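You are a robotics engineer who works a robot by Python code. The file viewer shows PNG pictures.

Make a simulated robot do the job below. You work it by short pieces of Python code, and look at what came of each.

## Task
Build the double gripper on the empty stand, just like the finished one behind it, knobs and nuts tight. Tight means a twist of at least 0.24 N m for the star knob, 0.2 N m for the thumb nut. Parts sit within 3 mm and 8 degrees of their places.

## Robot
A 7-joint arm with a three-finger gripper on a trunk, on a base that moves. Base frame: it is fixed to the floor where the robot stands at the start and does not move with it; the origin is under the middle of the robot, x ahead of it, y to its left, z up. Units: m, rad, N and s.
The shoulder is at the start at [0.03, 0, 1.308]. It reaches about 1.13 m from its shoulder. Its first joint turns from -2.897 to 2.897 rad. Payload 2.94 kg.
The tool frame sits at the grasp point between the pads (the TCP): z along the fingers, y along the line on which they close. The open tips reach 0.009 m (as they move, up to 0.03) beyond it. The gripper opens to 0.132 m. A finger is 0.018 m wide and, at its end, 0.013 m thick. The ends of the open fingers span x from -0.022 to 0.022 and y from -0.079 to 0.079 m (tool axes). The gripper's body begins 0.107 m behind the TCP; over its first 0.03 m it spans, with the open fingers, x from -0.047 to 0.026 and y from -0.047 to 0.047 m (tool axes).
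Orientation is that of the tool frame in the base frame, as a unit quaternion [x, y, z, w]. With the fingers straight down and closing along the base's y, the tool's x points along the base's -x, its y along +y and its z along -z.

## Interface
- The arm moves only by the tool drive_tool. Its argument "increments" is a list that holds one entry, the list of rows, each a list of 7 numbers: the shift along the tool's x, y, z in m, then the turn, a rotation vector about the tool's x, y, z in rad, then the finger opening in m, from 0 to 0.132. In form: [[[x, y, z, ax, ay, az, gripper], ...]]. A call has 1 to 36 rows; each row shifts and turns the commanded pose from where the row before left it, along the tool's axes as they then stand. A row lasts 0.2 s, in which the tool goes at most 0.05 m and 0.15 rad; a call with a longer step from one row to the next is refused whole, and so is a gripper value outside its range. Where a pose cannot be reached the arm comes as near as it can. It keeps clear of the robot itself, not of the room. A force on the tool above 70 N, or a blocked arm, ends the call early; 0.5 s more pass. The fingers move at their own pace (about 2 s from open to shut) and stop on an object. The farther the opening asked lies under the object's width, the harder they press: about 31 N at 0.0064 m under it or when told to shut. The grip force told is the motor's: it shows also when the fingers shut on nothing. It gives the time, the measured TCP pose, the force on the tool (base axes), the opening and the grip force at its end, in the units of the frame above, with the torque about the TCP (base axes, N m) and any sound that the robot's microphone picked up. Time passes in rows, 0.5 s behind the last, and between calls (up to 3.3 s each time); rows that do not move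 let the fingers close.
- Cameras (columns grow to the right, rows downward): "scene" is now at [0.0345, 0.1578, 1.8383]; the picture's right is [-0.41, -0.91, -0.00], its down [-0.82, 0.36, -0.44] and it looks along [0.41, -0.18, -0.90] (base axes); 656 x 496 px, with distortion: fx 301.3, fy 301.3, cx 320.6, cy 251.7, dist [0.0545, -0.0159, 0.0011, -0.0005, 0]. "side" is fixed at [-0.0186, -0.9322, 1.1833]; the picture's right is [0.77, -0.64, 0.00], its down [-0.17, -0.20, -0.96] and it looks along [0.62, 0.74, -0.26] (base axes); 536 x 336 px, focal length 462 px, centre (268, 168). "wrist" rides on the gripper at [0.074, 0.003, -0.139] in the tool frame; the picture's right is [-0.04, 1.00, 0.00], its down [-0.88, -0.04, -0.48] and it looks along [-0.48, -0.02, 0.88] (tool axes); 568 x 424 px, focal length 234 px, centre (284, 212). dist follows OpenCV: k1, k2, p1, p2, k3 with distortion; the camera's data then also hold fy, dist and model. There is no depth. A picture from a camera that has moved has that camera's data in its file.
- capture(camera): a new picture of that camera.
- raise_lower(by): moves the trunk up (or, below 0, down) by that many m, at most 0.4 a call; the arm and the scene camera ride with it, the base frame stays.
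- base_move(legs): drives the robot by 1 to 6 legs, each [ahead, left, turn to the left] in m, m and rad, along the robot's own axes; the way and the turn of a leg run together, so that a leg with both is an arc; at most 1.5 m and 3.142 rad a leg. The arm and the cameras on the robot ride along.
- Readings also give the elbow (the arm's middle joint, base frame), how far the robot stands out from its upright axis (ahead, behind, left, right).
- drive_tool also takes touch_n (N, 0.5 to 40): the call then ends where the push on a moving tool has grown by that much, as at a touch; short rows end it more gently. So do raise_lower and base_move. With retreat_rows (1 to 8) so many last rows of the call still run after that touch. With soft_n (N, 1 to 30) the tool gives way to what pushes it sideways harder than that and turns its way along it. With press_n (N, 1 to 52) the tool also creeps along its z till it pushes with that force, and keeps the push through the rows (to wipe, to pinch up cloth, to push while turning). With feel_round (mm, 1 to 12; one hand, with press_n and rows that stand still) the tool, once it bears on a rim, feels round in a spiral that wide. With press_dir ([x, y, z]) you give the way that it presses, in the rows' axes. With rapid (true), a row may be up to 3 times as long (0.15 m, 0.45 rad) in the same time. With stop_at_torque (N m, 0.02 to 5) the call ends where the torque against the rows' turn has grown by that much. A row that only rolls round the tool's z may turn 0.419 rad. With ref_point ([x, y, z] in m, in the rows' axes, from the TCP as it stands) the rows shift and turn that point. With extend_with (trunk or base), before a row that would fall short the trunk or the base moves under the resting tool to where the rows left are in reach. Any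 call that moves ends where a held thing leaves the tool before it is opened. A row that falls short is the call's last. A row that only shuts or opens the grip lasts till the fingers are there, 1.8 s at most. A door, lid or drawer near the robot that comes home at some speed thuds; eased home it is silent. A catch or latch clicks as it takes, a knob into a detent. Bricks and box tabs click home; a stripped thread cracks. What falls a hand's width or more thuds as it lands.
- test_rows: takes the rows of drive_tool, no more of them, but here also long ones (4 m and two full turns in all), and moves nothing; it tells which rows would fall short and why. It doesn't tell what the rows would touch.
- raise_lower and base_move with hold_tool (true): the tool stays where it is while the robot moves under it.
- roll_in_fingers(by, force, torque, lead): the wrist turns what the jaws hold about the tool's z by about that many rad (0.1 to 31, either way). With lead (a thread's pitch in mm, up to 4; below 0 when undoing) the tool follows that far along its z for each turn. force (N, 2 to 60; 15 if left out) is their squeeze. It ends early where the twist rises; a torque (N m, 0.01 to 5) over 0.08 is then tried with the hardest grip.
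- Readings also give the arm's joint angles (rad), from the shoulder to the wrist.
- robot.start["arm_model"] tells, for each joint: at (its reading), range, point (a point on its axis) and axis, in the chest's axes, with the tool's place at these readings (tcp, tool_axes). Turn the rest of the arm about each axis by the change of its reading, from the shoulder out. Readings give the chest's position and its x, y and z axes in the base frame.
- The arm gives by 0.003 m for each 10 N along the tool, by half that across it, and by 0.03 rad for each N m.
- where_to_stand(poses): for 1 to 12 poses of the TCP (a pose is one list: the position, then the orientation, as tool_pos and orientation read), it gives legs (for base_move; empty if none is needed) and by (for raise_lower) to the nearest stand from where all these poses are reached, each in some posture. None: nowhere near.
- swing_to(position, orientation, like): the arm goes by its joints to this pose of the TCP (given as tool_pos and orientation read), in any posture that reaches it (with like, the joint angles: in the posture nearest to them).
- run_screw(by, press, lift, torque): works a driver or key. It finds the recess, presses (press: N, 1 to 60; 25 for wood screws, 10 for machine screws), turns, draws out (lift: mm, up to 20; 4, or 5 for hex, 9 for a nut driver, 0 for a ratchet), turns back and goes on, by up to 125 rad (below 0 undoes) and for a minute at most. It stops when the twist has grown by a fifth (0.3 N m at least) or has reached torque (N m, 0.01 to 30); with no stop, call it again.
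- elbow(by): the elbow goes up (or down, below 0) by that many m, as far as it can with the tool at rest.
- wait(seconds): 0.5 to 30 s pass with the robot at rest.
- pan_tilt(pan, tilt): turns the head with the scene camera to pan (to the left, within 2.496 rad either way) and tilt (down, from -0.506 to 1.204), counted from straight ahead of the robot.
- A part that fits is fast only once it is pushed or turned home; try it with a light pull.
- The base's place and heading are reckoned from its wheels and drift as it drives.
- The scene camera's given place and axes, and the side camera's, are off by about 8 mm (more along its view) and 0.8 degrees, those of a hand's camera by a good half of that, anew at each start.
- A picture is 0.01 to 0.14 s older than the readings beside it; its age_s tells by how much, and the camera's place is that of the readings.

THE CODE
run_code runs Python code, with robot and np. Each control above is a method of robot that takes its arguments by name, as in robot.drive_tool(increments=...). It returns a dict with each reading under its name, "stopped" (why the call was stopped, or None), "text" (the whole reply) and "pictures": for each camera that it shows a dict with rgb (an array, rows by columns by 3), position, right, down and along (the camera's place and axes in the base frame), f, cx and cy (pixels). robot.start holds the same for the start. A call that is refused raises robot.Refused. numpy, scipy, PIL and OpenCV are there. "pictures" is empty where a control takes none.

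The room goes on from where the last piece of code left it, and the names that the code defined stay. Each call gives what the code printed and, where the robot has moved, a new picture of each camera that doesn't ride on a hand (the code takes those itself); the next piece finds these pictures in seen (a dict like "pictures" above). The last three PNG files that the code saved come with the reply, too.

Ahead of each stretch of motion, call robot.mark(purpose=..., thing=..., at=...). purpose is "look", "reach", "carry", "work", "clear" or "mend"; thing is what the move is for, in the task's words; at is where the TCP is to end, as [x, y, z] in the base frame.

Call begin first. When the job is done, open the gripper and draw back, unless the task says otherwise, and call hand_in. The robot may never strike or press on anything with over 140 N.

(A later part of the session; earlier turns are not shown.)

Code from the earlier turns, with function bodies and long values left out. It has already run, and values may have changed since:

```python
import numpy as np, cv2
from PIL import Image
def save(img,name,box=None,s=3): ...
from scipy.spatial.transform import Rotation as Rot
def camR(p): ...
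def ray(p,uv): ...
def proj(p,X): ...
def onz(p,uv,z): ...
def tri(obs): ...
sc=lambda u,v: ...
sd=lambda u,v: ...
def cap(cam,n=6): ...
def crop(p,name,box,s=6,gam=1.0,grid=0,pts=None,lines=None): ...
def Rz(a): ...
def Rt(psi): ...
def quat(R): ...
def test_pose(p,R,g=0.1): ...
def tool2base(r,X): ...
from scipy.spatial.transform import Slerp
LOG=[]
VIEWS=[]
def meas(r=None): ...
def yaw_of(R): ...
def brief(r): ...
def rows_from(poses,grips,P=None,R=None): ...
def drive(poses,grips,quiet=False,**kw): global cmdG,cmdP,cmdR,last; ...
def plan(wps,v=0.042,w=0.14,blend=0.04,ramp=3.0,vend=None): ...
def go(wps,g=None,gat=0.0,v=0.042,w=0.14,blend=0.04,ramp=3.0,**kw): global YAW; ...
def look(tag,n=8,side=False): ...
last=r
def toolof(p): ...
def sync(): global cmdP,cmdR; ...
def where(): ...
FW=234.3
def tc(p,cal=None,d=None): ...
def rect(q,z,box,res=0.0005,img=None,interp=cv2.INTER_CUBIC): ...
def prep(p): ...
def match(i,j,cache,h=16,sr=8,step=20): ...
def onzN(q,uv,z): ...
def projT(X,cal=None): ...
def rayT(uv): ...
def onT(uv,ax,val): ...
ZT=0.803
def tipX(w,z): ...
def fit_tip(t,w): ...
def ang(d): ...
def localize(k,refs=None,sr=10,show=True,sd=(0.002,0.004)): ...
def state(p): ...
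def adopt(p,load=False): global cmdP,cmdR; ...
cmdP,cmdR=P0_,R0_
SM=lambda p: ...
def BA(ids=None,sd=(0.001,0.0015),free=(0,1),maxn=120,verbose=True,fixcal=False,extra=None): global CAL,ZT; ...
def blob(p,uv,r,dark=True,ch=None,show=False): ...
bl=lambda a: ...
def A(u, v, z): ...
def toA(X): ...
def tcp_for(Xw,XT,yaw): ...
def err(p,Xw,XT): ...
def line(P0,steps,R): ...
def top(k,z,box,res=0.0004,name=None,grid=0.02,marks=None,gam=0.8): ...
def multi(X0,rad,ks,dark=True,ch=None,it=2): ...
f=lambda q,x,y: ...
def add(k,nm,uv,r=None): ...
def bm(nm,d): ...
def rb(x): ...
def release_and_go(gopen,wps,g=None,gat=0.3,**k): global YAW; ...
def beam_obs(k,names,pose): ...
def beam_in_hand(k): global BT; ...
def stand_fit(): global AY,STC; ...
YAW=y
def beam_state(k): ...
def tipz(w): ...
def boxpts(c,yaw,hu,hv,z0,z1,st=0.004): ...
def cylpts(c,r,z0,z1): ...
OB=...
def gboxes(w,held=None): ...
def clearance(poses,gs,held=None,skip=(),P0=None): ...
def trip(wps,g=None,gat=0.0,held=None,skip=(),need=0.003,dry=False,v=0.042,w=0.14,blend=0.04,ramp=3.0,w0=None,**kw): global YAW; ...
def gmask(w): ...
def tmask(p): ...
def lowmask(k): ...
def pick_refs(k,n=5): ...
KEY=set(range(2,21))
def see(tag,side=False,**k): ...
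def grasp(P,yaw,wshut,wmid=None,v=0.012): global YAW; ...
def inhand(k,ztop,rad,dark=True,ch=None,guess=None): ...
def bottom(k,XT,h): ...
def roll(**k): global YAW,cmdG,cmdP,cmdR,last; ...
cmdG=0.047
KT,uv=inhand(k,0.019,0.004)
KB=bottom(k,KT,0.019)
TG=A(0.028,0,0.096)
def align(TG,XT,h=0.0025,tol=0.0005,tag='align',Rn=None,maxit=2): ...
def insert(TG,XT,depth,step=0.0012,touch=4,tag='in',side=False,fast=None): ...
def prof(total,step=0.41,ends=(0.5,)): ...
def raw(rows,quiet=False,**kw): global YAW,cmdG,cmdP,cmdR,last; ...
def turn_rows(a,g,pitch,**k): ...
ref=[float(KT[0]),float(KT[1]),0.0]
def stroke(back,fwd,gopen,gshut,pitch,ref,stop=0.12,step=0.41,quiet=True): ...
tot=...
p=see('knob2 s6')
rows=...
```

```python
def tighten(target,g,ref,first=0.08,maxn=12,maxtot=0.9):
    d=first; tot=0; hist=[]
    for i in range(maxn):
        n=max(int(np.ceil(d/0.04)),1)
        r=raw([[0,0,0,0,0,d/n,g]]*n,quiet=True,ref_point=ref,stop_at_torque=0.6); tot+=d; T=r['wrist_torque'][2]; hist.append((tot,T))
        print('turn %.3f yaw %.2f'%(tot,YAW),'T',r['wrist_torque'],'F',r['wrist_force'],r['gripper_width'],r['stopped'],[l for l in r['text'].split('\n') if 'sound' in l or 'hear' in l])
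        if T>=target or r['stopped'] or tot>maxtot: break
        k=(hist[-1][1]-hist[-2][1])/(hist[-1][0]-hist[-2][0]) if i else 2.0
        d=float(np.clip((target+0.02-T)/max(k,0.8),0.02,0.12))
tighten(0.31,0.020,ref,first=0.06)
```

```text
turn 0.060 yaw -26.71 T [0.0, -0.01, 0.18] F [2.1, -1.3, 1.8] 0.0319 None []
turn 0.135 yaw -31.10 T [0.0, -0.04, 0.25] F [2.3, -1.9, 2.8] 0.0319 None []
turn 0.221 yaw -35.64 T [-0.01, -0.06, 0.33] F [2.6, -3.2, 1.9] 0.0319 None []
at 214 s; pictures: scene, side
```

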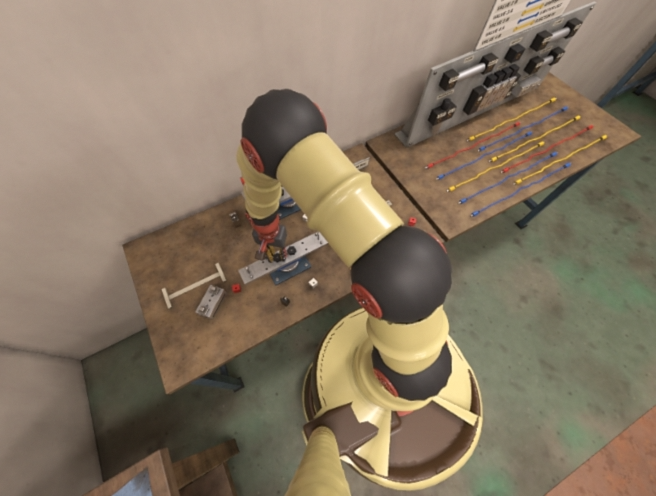

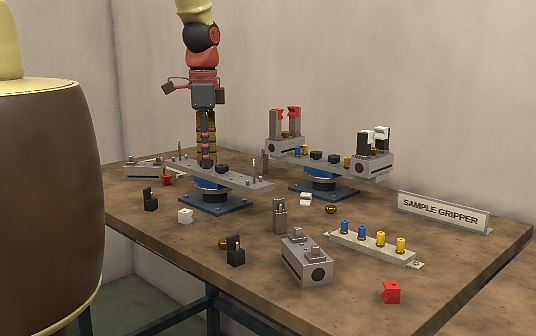

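```python
p=see('knob2 tight')
rows=[]
for k,u,z in((24,-0.028,0.1042),(26,-0.028,0.099),(29,-0.028,0.099),(32,0.028,0.1042),(35,0.028,0.099),(35,-0.028,0.099)):
    c=A(u,0,z); L=[np.array([c,c+0.02*np.array([np.cos(a),np.sin(a),0])]) for a in np.radians(np.arange(0,360,30))]
    L=[np.array([c+0.018*np.array([np.cos(a),np.sin(a),0]),c+(0.022 if i%3 else 0.024)*np.array([np.cos(a),np.sin(a),0])]) for i,a in enumerate(np.radians(np.arange(0,360,10)))]
    rows.append(top(k,c[2],(c[0]-0.025,c[0]+0.025,c[1]-0.025,c[1]+0.025),0.0001,grid=0,marks=L,gam=0.6)[:498,:498])
Image.fromarray(np.vstack([np.hstack(rows[:3]),np.hstack(rows[3:])])).save('a.png')
```

```text
view 35 knob2 tight cam in tool [ 0.0728  0.003  -0.1405] [-0.3809 -0.3969  1.5775]
  loc 35 refs [11, 32, 20, 8, 31] n 1678 d [ 0.04  1.32 -0.86 -0.26 -1.52 -1.4 ] mad 0.07 sd [0.02 0.02 0.01 0.08 0.12 0.04]
  true [ 0.5587 -0.0228  0.9154] yaw -35.71 tilt [ 0.0027 -0.0054] | cmd-true mm [-0.91 -0.86 -0.54] mrad [-1.5  0.8  1.2]
at 214 s; pictures: a.png
```

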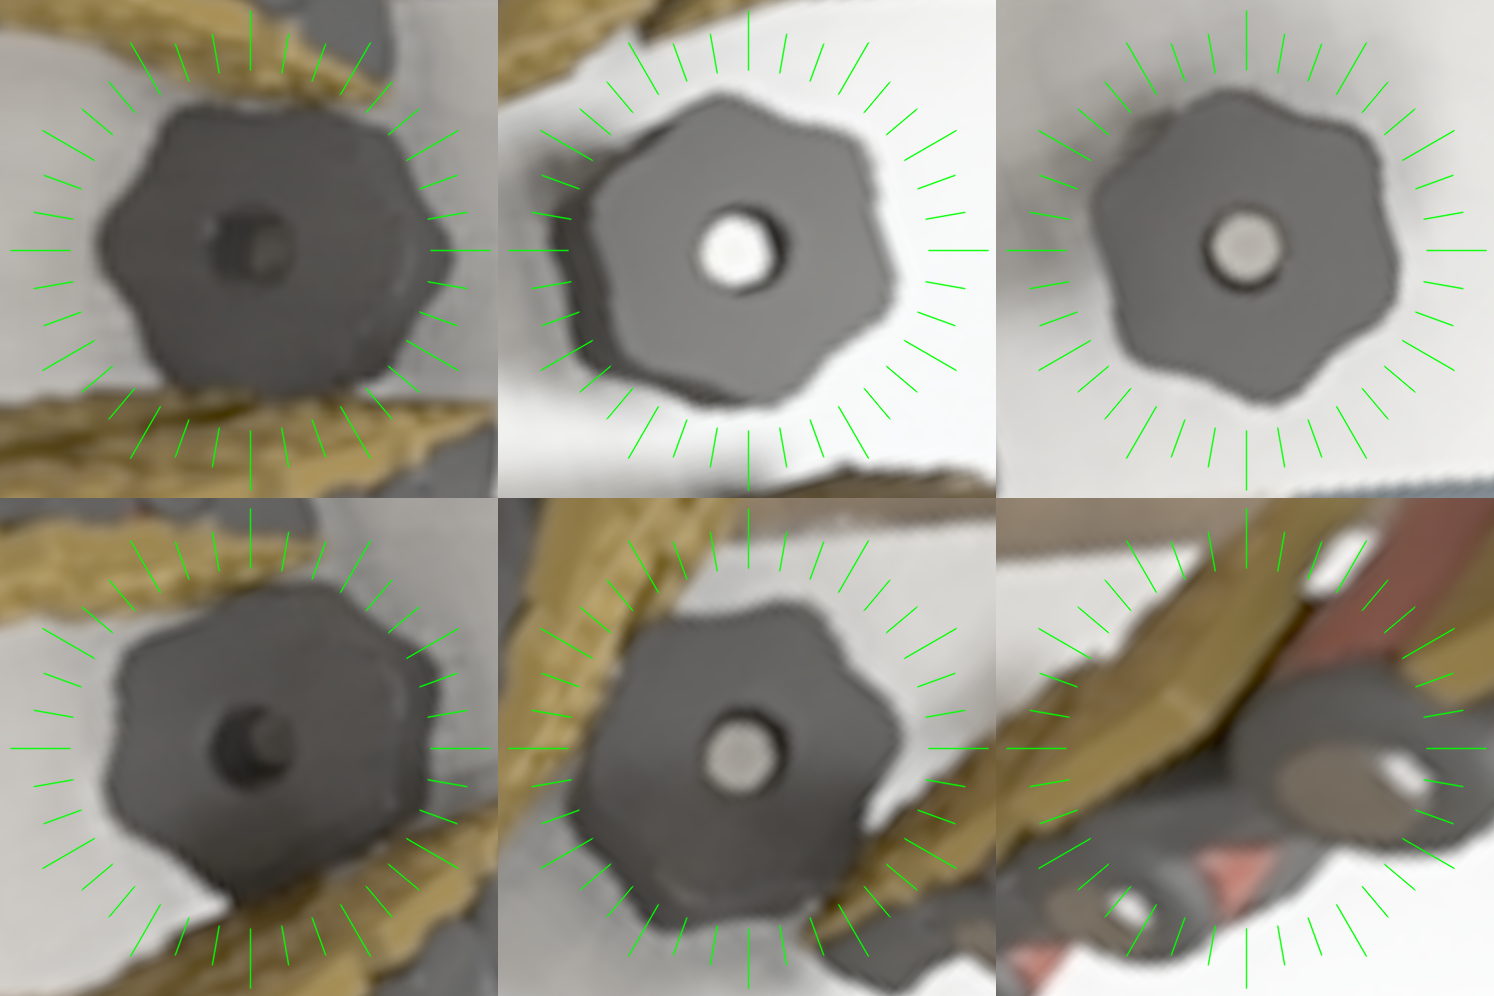

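```python
KEY|={21,23,25,27,29,35}
for k in(7,16,18,19,22,24,28,30,31,32,34): VIEWS[k]['skip']=False
BA(verbose=False); stand_fit()
FIT=[]
for i,(u3,ch) in enumerate([((964,29),bl),((830,47),bl),((700,66),None),((572,83),None)]):
    X0=onz(tc(VIEWS[3]),(u3[0]/2.5-.3,u3[1]/2.5-.3),ZT+0.038)
    X,e=multi(X0,0.003,[3,8] if i==0 else [2,3,8],ch=ch); FIT.append(X); print(X.round(4),round(X[2]-ZT,4),e)
print(np.diff(np.array(FIT),axis=0))
for k in(23,29,35):
  for u,v in((-1,-1),(-1,1),(1,-1),(1,1)):
    q=tc(VIEWS[k]); X=A(u*0.0782,v*0.015,0.080); uv=proj(q,X)[0]
    if not(10<uv[0]<558 and 10<uv[1]<330) or gmask(VIEWS[k]['w'])[int(uv[1]),int(uv[0])]: continue
    c=blob(VIEWS[k],uv,0.004*FW/((X-q['position'])@q['along'])); print(k,u,v,(toA(onz(q,c,ZT+0.08))*1e3).round(2))
crop(VIEWS[8],'a.png',(30,145,190,195),9,0.8,5)
crop(VIEWS[23],'b.png',(0,175,60,225),16,0.8,5)
```

```text
CAL [ 1.65  0.06 -4.41 -1.02  9.01 -3.55] ZT 0.7982 sd [0.17 0.15 0.36 0.27 0.27 0.85 0.45] rms 0.53 it 3
d rms [0.59 0.43 0.68 0.74 0.99 1.14]
stand [ 0.56094 -0.0505   0.08449  0.0598   0.04016  0.01525  0.09605] 4.84 [ 0.3  0.2  0.2  0.1 -0.1  0.2 -0.   0.2 -0.1  0.3 -0.1  0.4  0.   0.4 -0.2 -0.2  0.1 -0.1  0.1  0.1  0.  -0.3  0.3 -1.7 -0.2 -1.6 -0.1  0.1 -0.1  0.1 -0.6
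 -0.7 -0.7 -0.6]
[ 0.6347 -0.3856  0.838 ] 0.0399 [array([-0.1, -0.2]), array([0.1, 0.1])]
[ 0.6382 -0.4255  0.8379] 0.0397 [array([0.1, 0. ]), array([-0.1,  0.2]), array([-0. , -0.1])]
[ 0.6415 -0.4653  0.8381] 0.0399 [array([-0.,  0.]), array([0., 0.]), array([-0., -0.])]
[ 0.6449 -0.5054  0.8378] 0.0397 [array([ 0., -0.]), array([-0. , -0.1]), array([0., 0.])]
[[ 0.00346819 -0.03994137 -0.00015626]
 [ 0.00339325 -0.03985404  0.00017917]
 [ 0.00331112 -0.04002335 -0.0002271 ]]
23 -1 -1 [-77.73 -15.12  80.  ]
23 -1 1 [-77.61  15.01  80.  ]
23 1 1 [78.29 14.94 80.  ]
29 -1 -1 [-77.72 -14.96  80.  ]
29 -1 1 [-77.79  14.96  80.  ]
29 1 -1 [ 78.28 -15.09  80.  ]
35 1 -1 [ 78.4  -15.08  80.  ]
35 1 1 [78.38 14.97 80.  ]
at 214 s; pictures: a.png, b.png
```

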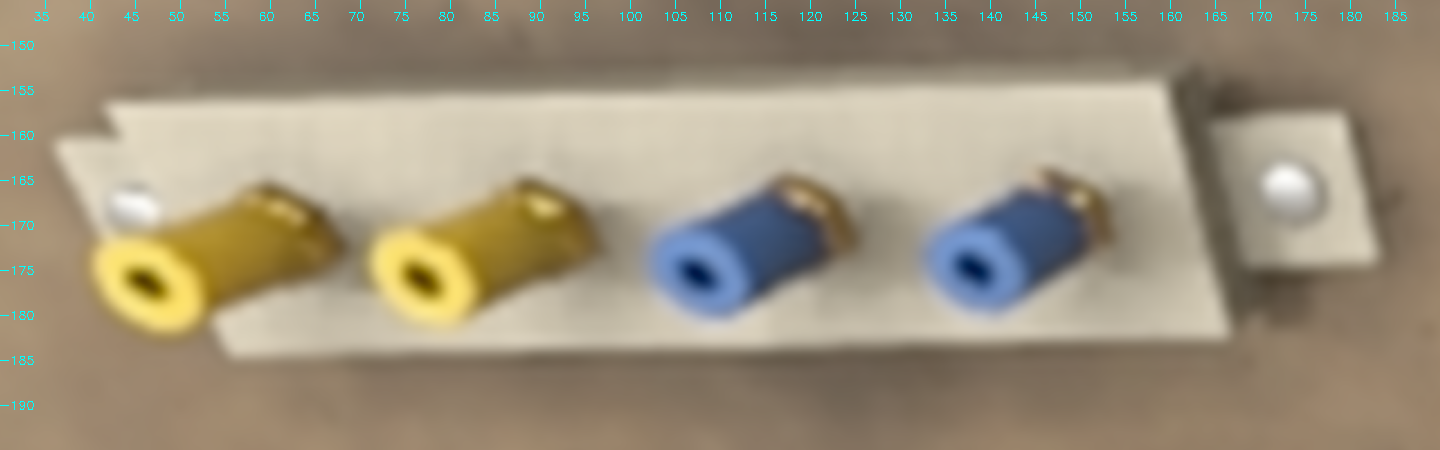

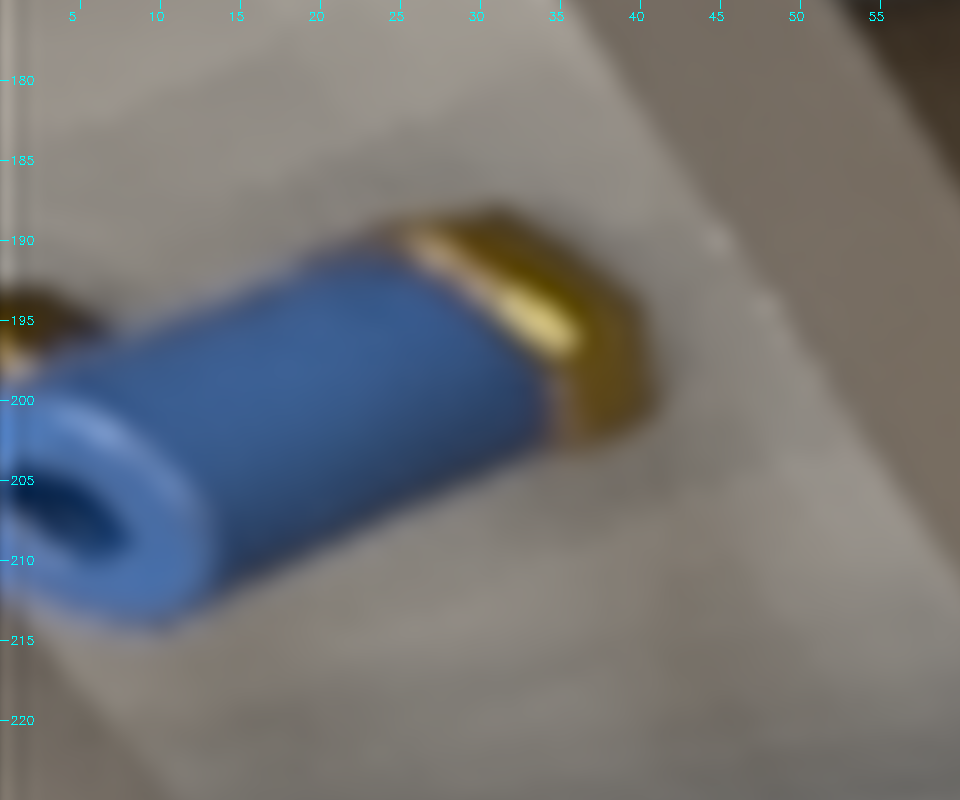

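```python
OB['knobL']=cylpts(A(0.028,0,0),0.016,0.08,0.099); del OB['studL']
OB['strip']=boxpts((FIT[1]+FIT[2])/2,5,0.078,0.018,0,0.016)
for i,X in enumerate(FIT): OB['fit%d'%i]=cylpts(X,0.007,0.016,0.040)
HOLE={'RB':(-0.07771,0.015),'RF':(-0.07771,-0.01504),'LB':(0.07833,0.01496),'LF':(0.07833,-0.01508)}
adopt(VIEWS[35],True)
robot.mark(purpose='clear',thing='second star knob',at=(cmdP+[0,0,0.05]).tolist())
drive([(cmdP,cmdR)],0.040,quiet=True)
K=np.array([FIT[0][0],FIT[0][1],ZT+0.052])
robot.mark(purpose='reach',thing='blue fitting',at=K.tolist())
trip([(cmdP+[0,0,0.06],YAW),([0.625,-0.2,0.985],0),(K+[0,0.02,0.09],24),(K+[0,0,0.027],25)],g=0.027,gat=0.3,blend=0.04,need=0.002)
p=see('over fit0',side=True); k=len(VIEWS)-1
X,e=multi(FIT[0],0.003,[3,8,k],ch=bl); print(X.round(4),round(X[2]-ZT,4),e)
crop(p,'a.png',(180,110,390,270),7,0.8,10)
Image.fromarray(np.hstack([top(k,ZT+0.019,(F[0]-0.02,F[0]+0.02,F[1]-0.02,F[1]+0.02),0.0001,grid=0.01,marks=[F])[:398,:398] for F in FIT[:3]])).save('b.png')
```

```text
true [ 0.5588 -0.0232  0.9155] yaw -35.70 tilt [ 0.0027 -0.0051] | cmd-true mm [-1.01 -0.53 -0.61] mrad [-1.8  0.7  1. ]
  rows 15 clear [('knobL', np.float64(3.5), 0), ('beam', np.float64(7.6), 0), ('fit1', np.float64(9.7), 14), ('fit0', np.float64(10.4), 14), ('knobR', np.float64(12.6), 0)]
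t 219.3 pos [ 0.6341 -0.3876  0.8756] yaw 24.60 tilt [-0.0056  0.007 ] F [-0.7, -0.4, -0.2] T [0.03, -0.01, 0.0] w 0.0278 gf 0.0 stop None
   cmd-meas mm [0.6 2.  1.6] rot [-0.0069 -0.0056  0.007 ] j [0.408, 0.682, 0.66, 1.304, 0.012, 0.496, -0.85] chest [0.056, -0.1508, 1.3072]
   > joints allow a turn about the tool's z of: [3.84, -2.094]
view 36 over fit0 cam in tool [ 0.0733  0.0032 -0.1378] [-0.3807 -0.3998  1.5778]
  loc 36 refs [8, 2, 4, 9, 18] n 1363 d [ 0.33  0.13  0.97  2.29 -1.5   0.33] mad 0.11 sd [0.02 0.02 0.01 0.06 0.13 0.05]
  true [ 0.635  -0.3872  0.8754] yaw 24.58 tilt [-0.0038  0.0086] | cmd-true mm [-0.36  1.61  1.78] mrad [-8.6 -3.9  7.4]
[ 0.6347 -0.3855  0.8381] 0.0399 [array([-0. , -0.1]), array([0.1, 0.1]), array([ 0. , -0.1])]
at 219 s; pictures: scene, side, a.png, b.png
```

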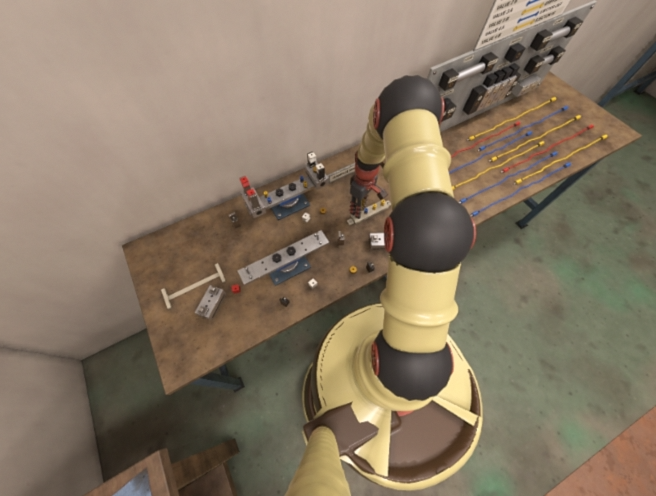

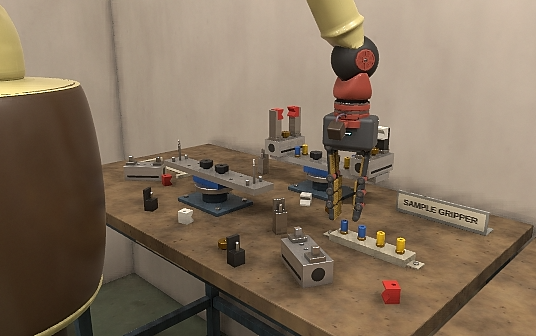

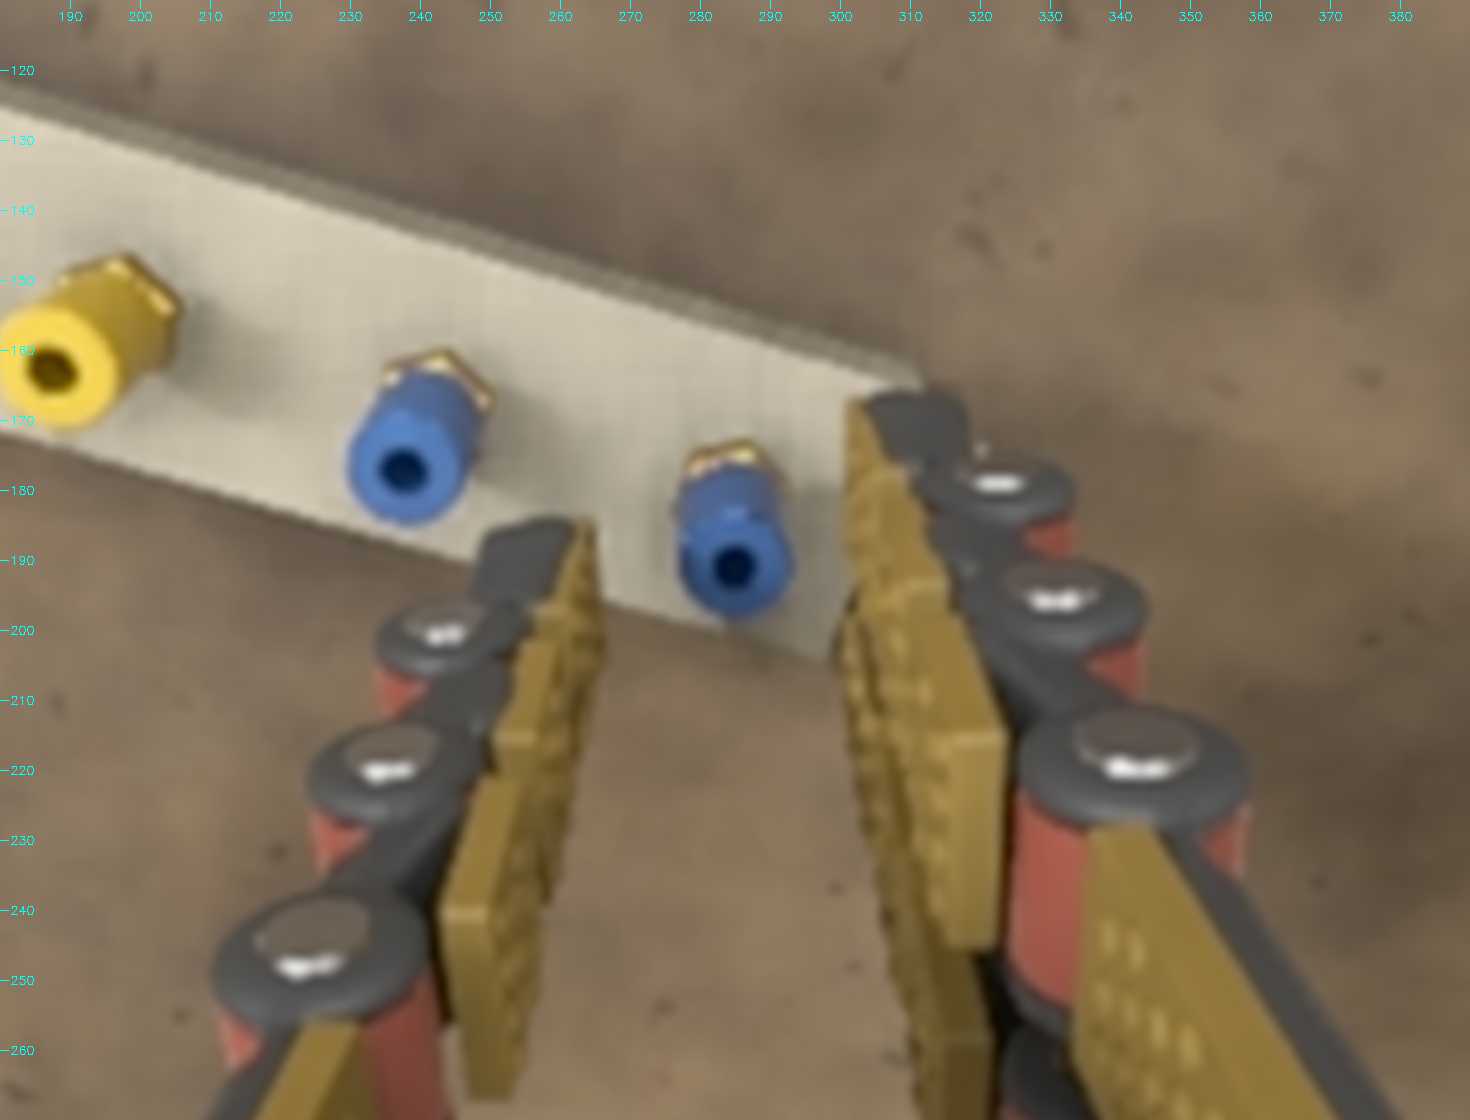

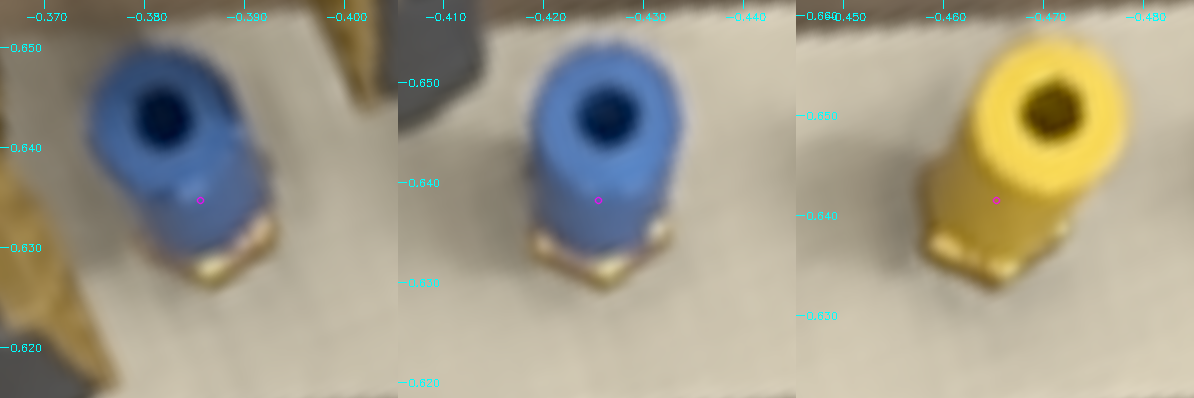

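```python
adopt(VIEWS[-1])
P=np.r_[X[:2],ZT+0.0515]-Rt(25)@[0,0.0007,0]
grasp(P,25,0.0,v=0.008)
p=see('fit0 gripped',side=True); k=len(VIEWS)-1
FT,uv=inhand(k,0.0398,0.0027,ch=bl)
crop(p,'a.png',(240,160,330,240),12,0.7,5,pts=[uv])
crop(p['side'],'b.png',(315,195,385,255),16,0.8,10)
```

```text
true [ 0.635  -0.3872  0.8754] yaw 24.58 tilt [-0.0038  0.0086] | cmd-true mm [-0.36  1.61  1.78] mrad [-8.6 -3.9  7.4]
t 221.4 pos [ 0.6336 -0.3871  0.848 ] yaw 25.07 tilt [ 0.0052 -0.005 ] F [0.5, 0.9, -0.3] T [0.0, -0.01, 0.0] w 0.0129 gf 29.8 stop None
   cmd-meas mm [1.4 0.9 1.7] rot [ 0.005   0.0052 -0.0012] j [0.405, 0.723, 0.674, 1.285, -0.005, 0.449, -0.84] chest [0.056, -0.1508, 1.3072]
   > joints allow a turn about the tool's z of: [3.84, -2.094]
view 37 fit0 gripped cam in tool [ 0.074   0.0038 -0.1396] [-0.384  -0.3996  1.5776]
  loc 37 refs [36, 8, 2, 7, 18] n 1621 d [ 0.06  0.35  0.38 -1.33  1.4   0.4 ] mad 0.08 sd [0.01 0.01 0.01 0.06 0.11 0.05]
  true [ 0.6335 -0.3857  0.8491] yaw 25.08 tilt [ 0.005  -0.0042] | cmd-true mm [ 1.55 -0.45  0.53] mrad [ 4.2  5.  -1.4]
   blob [284.01 205.85   3.37   0.24   0.01] mad 0.04
  in hand mm [-1.25  0.43 11.17] uv [284.01 205.85]
at 221 s; pictures: scene, side, a.png, b.png
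```

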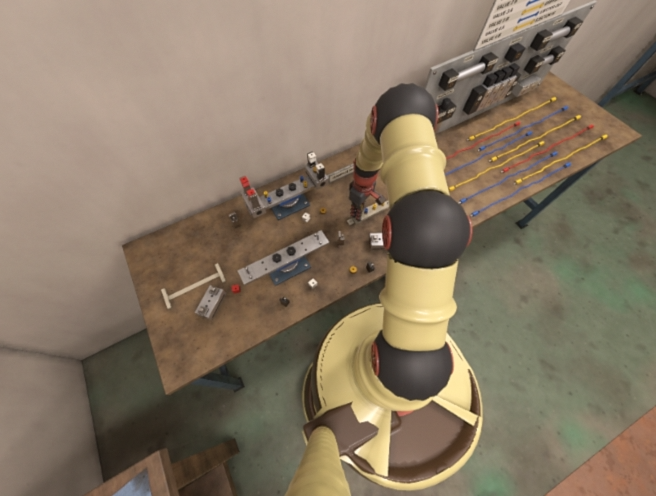

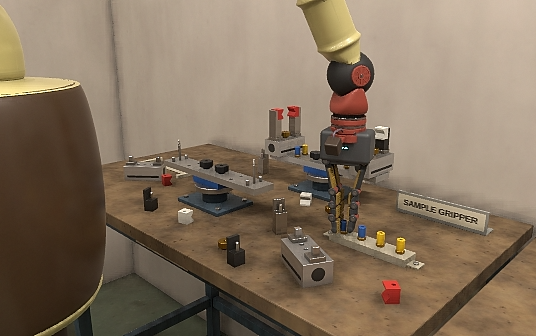

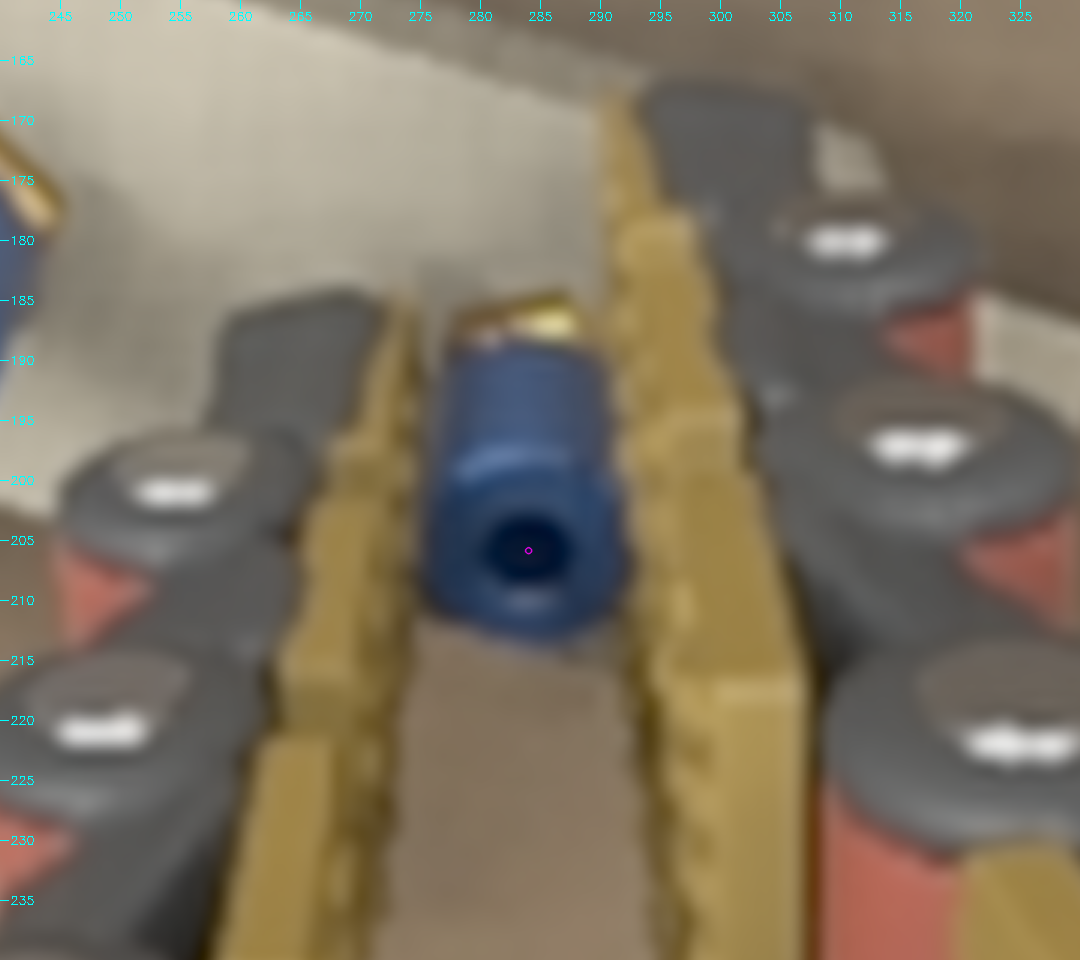

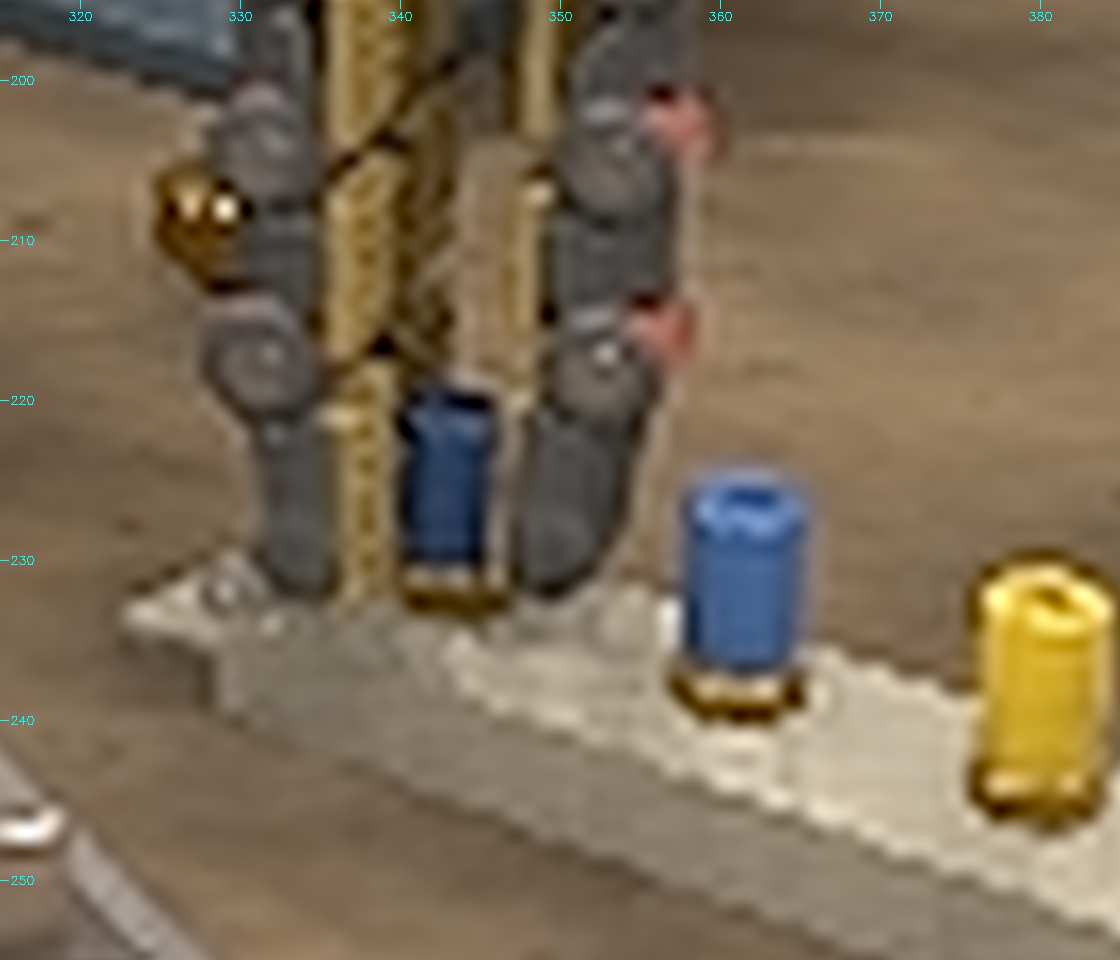

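```python
robot.mark(purpose='carry',thing='blue fitting',at=A(*HOLE['RB'],0.116).tolist())
adopt(VIEWS[-1],True)
r=drive(line(cmdP,[0.002,0.003,0.004,0.005,0.008,0.008,0.005],cmdR),cmdG)
p=see('fit0 up',side=True); k=len(VIEWS)-1
uv2=blob(p,uv,3.3,ch=bl,show=True)
crop(p,'a.png',(240,160,330,240),12,0.7,5,pts=[uv])
crop(p['side'],'b.png',(315,185,385,245),16,0.8,10)
```

```text
true [ 0.6335 -0.3857  0.8491] yaw 25.08 tilt [ 0.005  -0.0042] | cmd-true mm [ 1.55 -0.45  0.53] mrad [ 4.2  5.  -1.4]
t 223.2 pos [ 0.6313 -0.3863  0.8853] yaw 25.18 tilt [-0.0015 -0.0024] F [0.7, 0.5, 0.6] T [-0.02, 0.0, 0.0] w 0.0129 gf 30.8 stop None
   cmd-meas mm [ 2.1  0.4 -1.1] rot [-0.0018 -0.0063 -0.0018] j [0.405, 0.656, 0.661, 1.326, -0.003, 0.494, -0.841] chest [0.0559, -0.1508, 1.3072]
   > joints allow a turn about the tool's z of: [3.84, -2.094]
view 38 fit0 up cam in tool [ 0.0724  0.0027 -0.1397] [-0.3817 -0.3994  1.5781]
  loc 38 refs [36, 37, 8, 29, 2] n 2412 d [-0.21 -0.12 -0.47  1.32  0.3  -0.92] mad 0.07 sd [0.01 0.01 0.01 0.04 0.1  0.04]
  true [ 0.6327 -0.386   0.8856] yaw 25.08 tilt [-0.0016 -0.0007] | cmd-true mm [ 0.71  0.13 -1.36] mrad [-3.4 -6.3 -0. ]
   blob [284.06 205.85   3.35   0.21   0.01] mad 0.05
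at 223 s; pictures: scene, side, a.png, b.png
```

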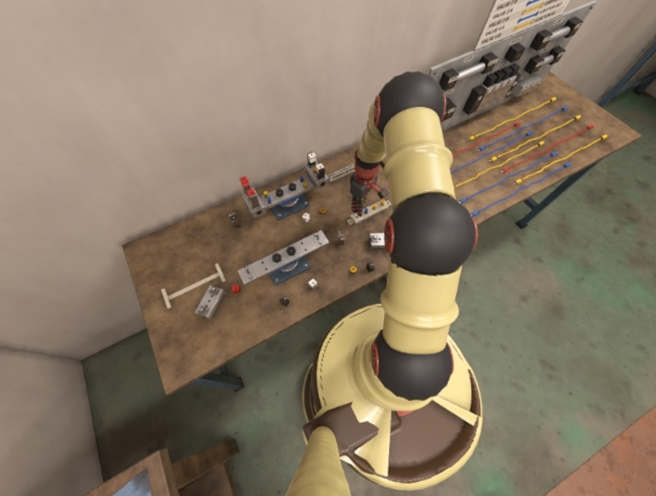

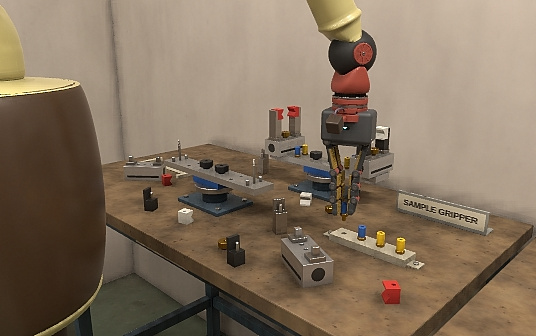

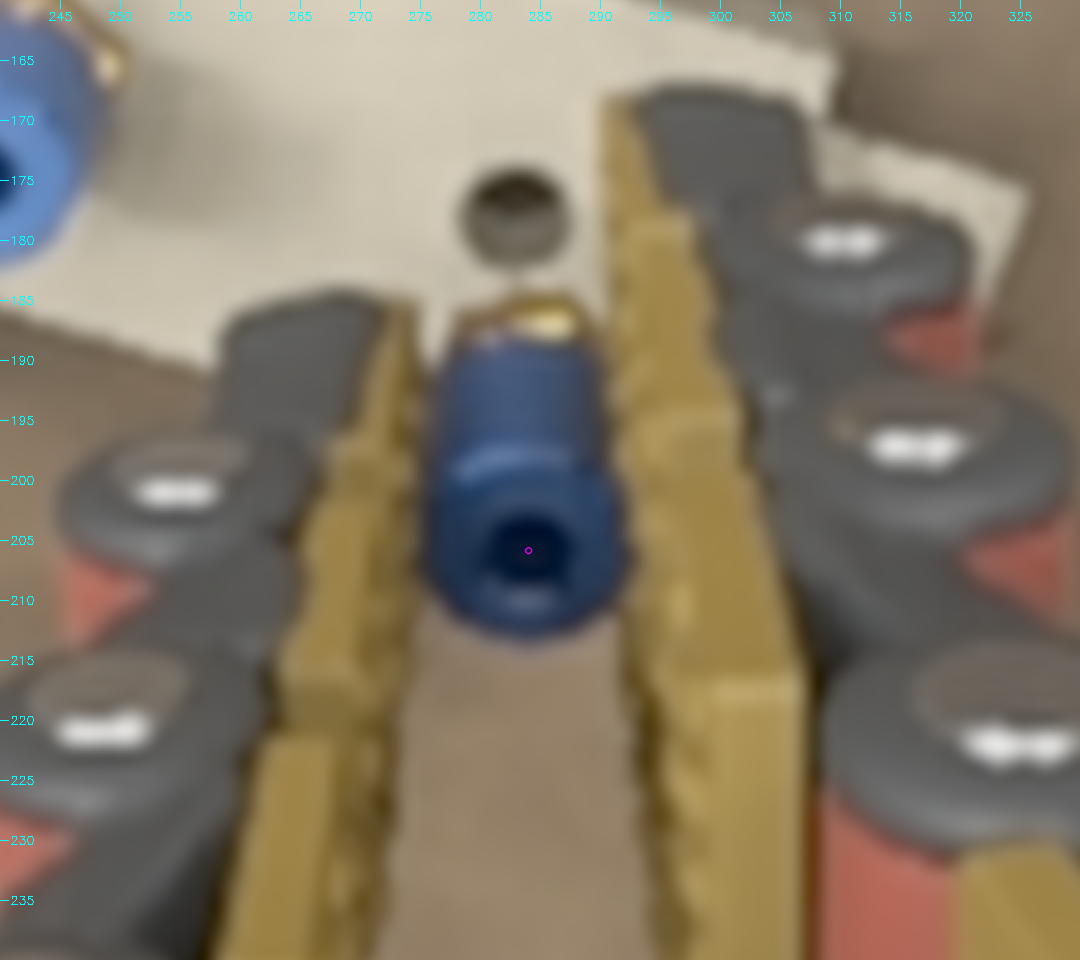

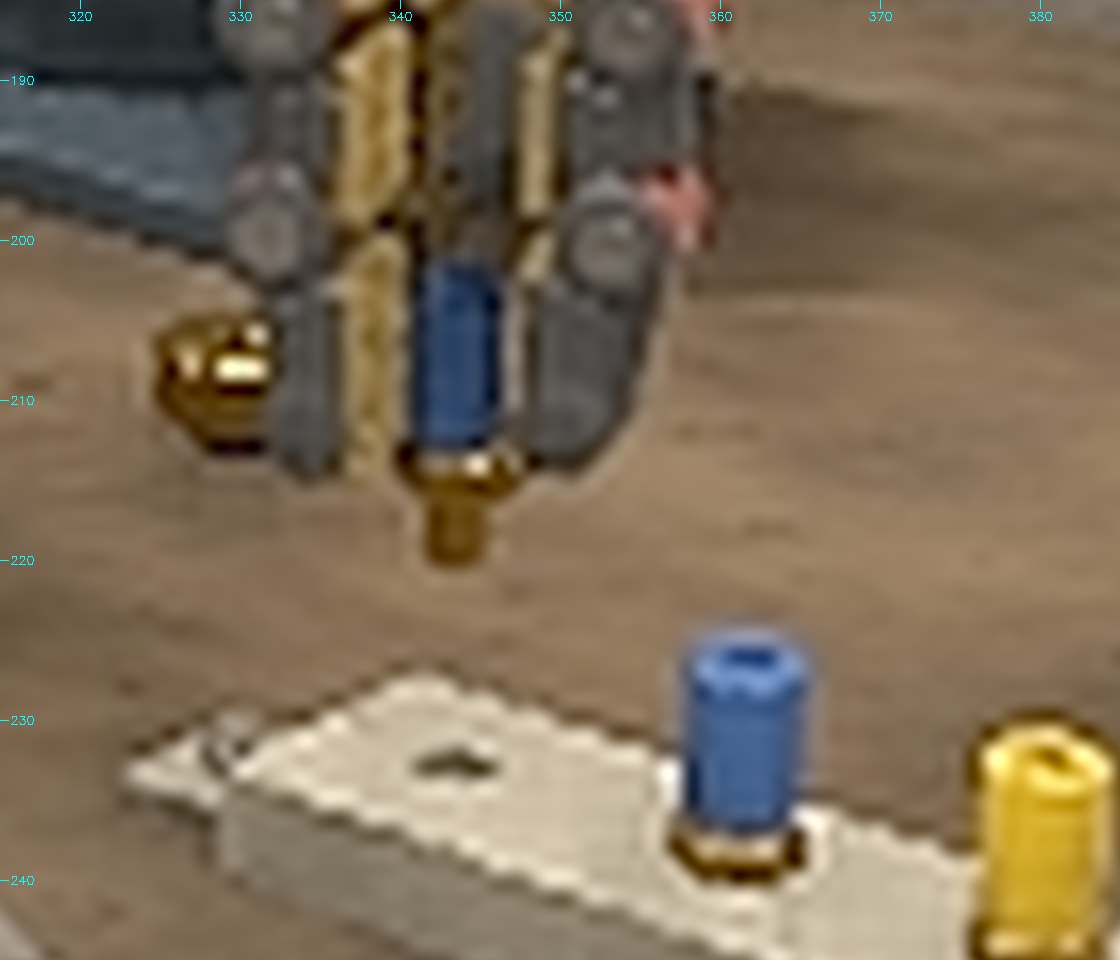

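```python
q=tc(VIEWS[38]); c=blob(VIEWS[38],(283,178.3),4.4); o,d=ray(q,c); t=(FIT[0][:2]-o[:2])@d[:2]/(d[:2]@d[:2]); print('strip top',(o+t*d)[2]-ZT,o+t*d-FIT[0])
FB=bottom(37,FT,0.035); print(FB)
HF=((-0.008,-0.008,0.011),(0.008,0.008,0.046))
adopt(VIEWS[38]); del OB['fit0']
TG=A(*HOLE['RB'],0.080); yw=25
T=tcp_for(TG+[0,0,0.006],FB,yw)
trip([(cmdP+[0,0.02,0.085],25),(T+[0.05,-0.05,0.05],yw),(T+[0,0,0.03],yw),(T,yw)],held=HF,blend=0.04)
p=see('fit0 pre'); e=err(p,TG,FB)
crop(p,'a.png',(240,150,330,230),12,0.7,5,pts=[uv,proj(tc(p),TG)[0]])
```

```text
strip top 0.014323139734319423 [ 0.00002659 -0.00006443 -0.02553949]
[-0.00115174  0.00063424  0.04617165]
  true [ 0.6327 -0.386   0.8856] yaw 25.08 tilt [-0.0016 -0.0007] | cmd-true mm [ 0.71  0.13 -1.36] mrad [-3.4 -6.3 -0. ]
  rows 12 clear [('beam', np.float64(6.6), 11), ('knobR', np.float64(17.8), 11), ('fit1', np.float64(23.7), 0), ('bstudR', np.float64(24.2), 8), ('strip', np.float64(27.5), 0)]
t 226.8 pos [ 0.5832 -0.1276  0.927 ] yaw 25.07 tilt [ 0.0024 -0.0015] F [-0.2, 0.2, -0.7] T [0.0, 0.0, -0.03] w 0.0129 gf 30.7 stop None
   cmd-meas mm [-1.5 -0.1  3.3] rot [ 0.0015  0.0024 -0.0012] j [-0.04, 0.391, 0.763, 1.607, -0.002, 0.375, -0.396] chest [0.0546, -0.1481, 1.3068]
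   > joints allow a turn about the tool's z of: [3.316, -2.618]
view 39 fit0 pre cam in tool [ 0.074   0.0038 -0.1395] [-0.3836 -0.3995  1.5787]
  loc 39 refs [11, 10, 9, 3, 36] n 1860 d [ 0.05 -0.98  0.56 -0.99  1.15 -0.16] mad 0.07 sd [0.02 0.01 0.01 0.04 0.09 0.03]
  true [ 0.583  -0.1277  0.9282] yaw 24.99 tilt [ 0.0021 -0.0005] | cmd-true mm [-1.36 -0.06  2.15] mrad [0.5 2.1 0.3]
  part - target mm [1.46 0.04 3.85]
at 227 s; pictures: scene, side, a.png
```

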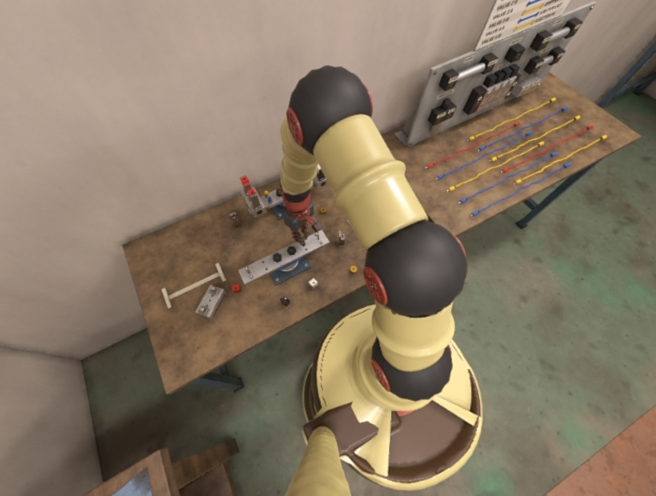

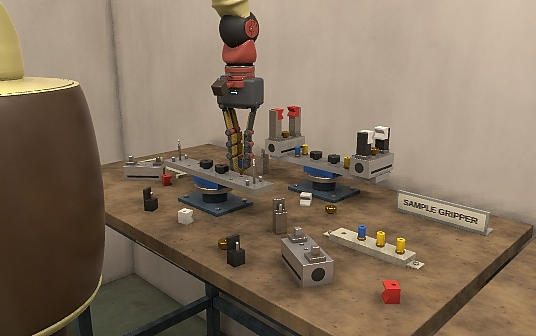

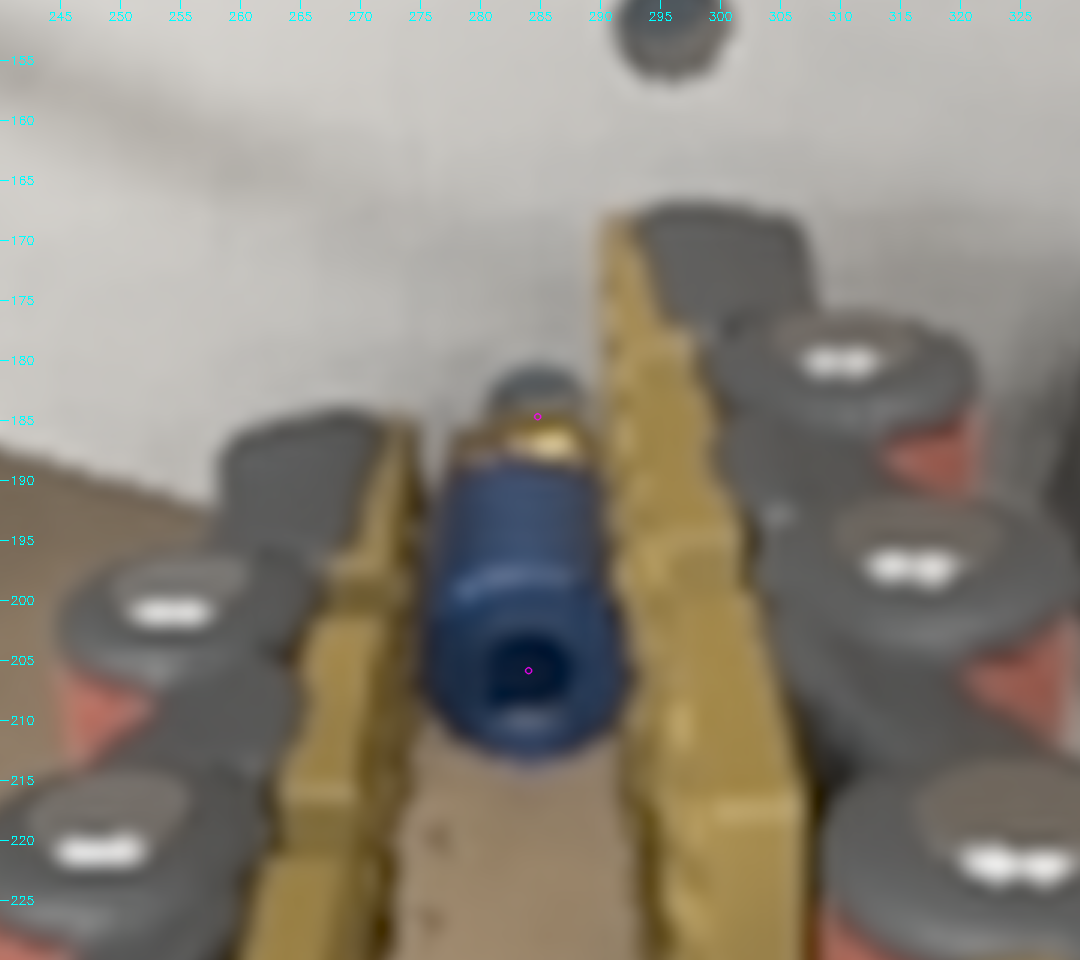

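```python
def insert(TG,XT,depth,step=0.0012,touch=4,tag='in',side=False,fast=None,Rn=None):
    p=VIEWS[-1]; q=tc(p); adopt(p); R=cmdR if Rn is None else Rn
    e=cmdP+cmdR@XT-TG; n=max(1,int(np.ceil(np.linalg.norm(e[:2])/0.0007)),int(np.ceil(np.linalg.norm(Rot.from_matrix(R@cmdR.T).as_rotvec())/0.012)))
    dz=min(0.001*n,max(e[2]-0.002,0)); sl=Slerp([0,1],Rot.from_matrix([cmdR,R])); poses=[]
    for i in range(1,n+1):
        Q=sl(i/n).as_matrix(); poses.append((TG+e*[1-i/n,1-i/n,1]-[0,0,dz*i/n]-Q@XT,Q))
    z=e[2]-dz; st=[]
    while z>-depth:
        s=fast[2] if fast and -fast[1]<z<-fast[0] else step
        st.append(-s); z-=s
    poses+=line(poses[-1][0],st,R); assert len(poses)<=36,len(poses)
    r=drive(poses,cmdG,touch_n=touch)
    p=see(tag,side=side); return p,err(p,TG,XT)
p,e=insert(TG,FB,0.0125,tag='fit0 in',side=True)
print(blob(p,uv,3.3,ch=bl)-uv)
crop(p,'a.png',(240,150,330,230),12,0.7,5,pts=[uv])
crop(p['side'],'b.png',(205,140,275,200),16,0.8,10)
```

```text
true [ 0.583  -0.1277  0.9282] yaw 24.99 tilt [ 0.0021 -0.0005] | cmd-true mm [-1.36 -0.06  2.15] mrad [0.5 2.1 0.3]
t 230.3 pos [ 0.5809 -0.1295  0.9162] yaw 25.07 tilt [ 0.0048 -0.003 ] F [1.9, -2.0, -2.4] T [-0.09, -0.03, 0.01] w 0.0129 gf 30.5 stop stopped in row 15: the force on the tool changed by as much as was asked; the commanded pose now lies on the row's line, as far along as the tool got
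   cmd-meas mm [ 0.7  1.8 -5.5] rot [ 0.0025  0.0027 -0.0015] j [-0.042, 0.41, 0.773, 1.599, -0.009, 0.351, -0.387] chest [0.055, -0.1478, 1.3058]
   > joints allow a turn about the tool's z of: [3.316, -2.618]
   > heard: snap
   > stopped in row 15: the force on the tool changed by as much as was asked; the commanded pose now lies on the row's line, as far along as the tool got
view 40 fit0 in cam in tool [ 0.0721  0.0044 -0.1383] [-0.3838 -0.3989  1.5786]
  loc 40 refs [39, 11, 10, 9, 3] n 2318 d [-0.75 -0.45 -0.28 -1.79  1.95 -0.38] mad 0.06 sd [0.01 0.01 0.01 0.03 0.08 0.03]
  true [ 0.5814 -0.1276  0.9154] yaw 24.99 tilt [ 0.0033 -0.0025] | cmd-true mm [-0.51 -1.92  0.84] mrad [-0.6 -1.5  1.4]
  part - target mm [-0.11  0.03 -8.97]
[-0.0216466  -0.04697505]
at 230 s; pictures: scene, side, a.png, b.png
```

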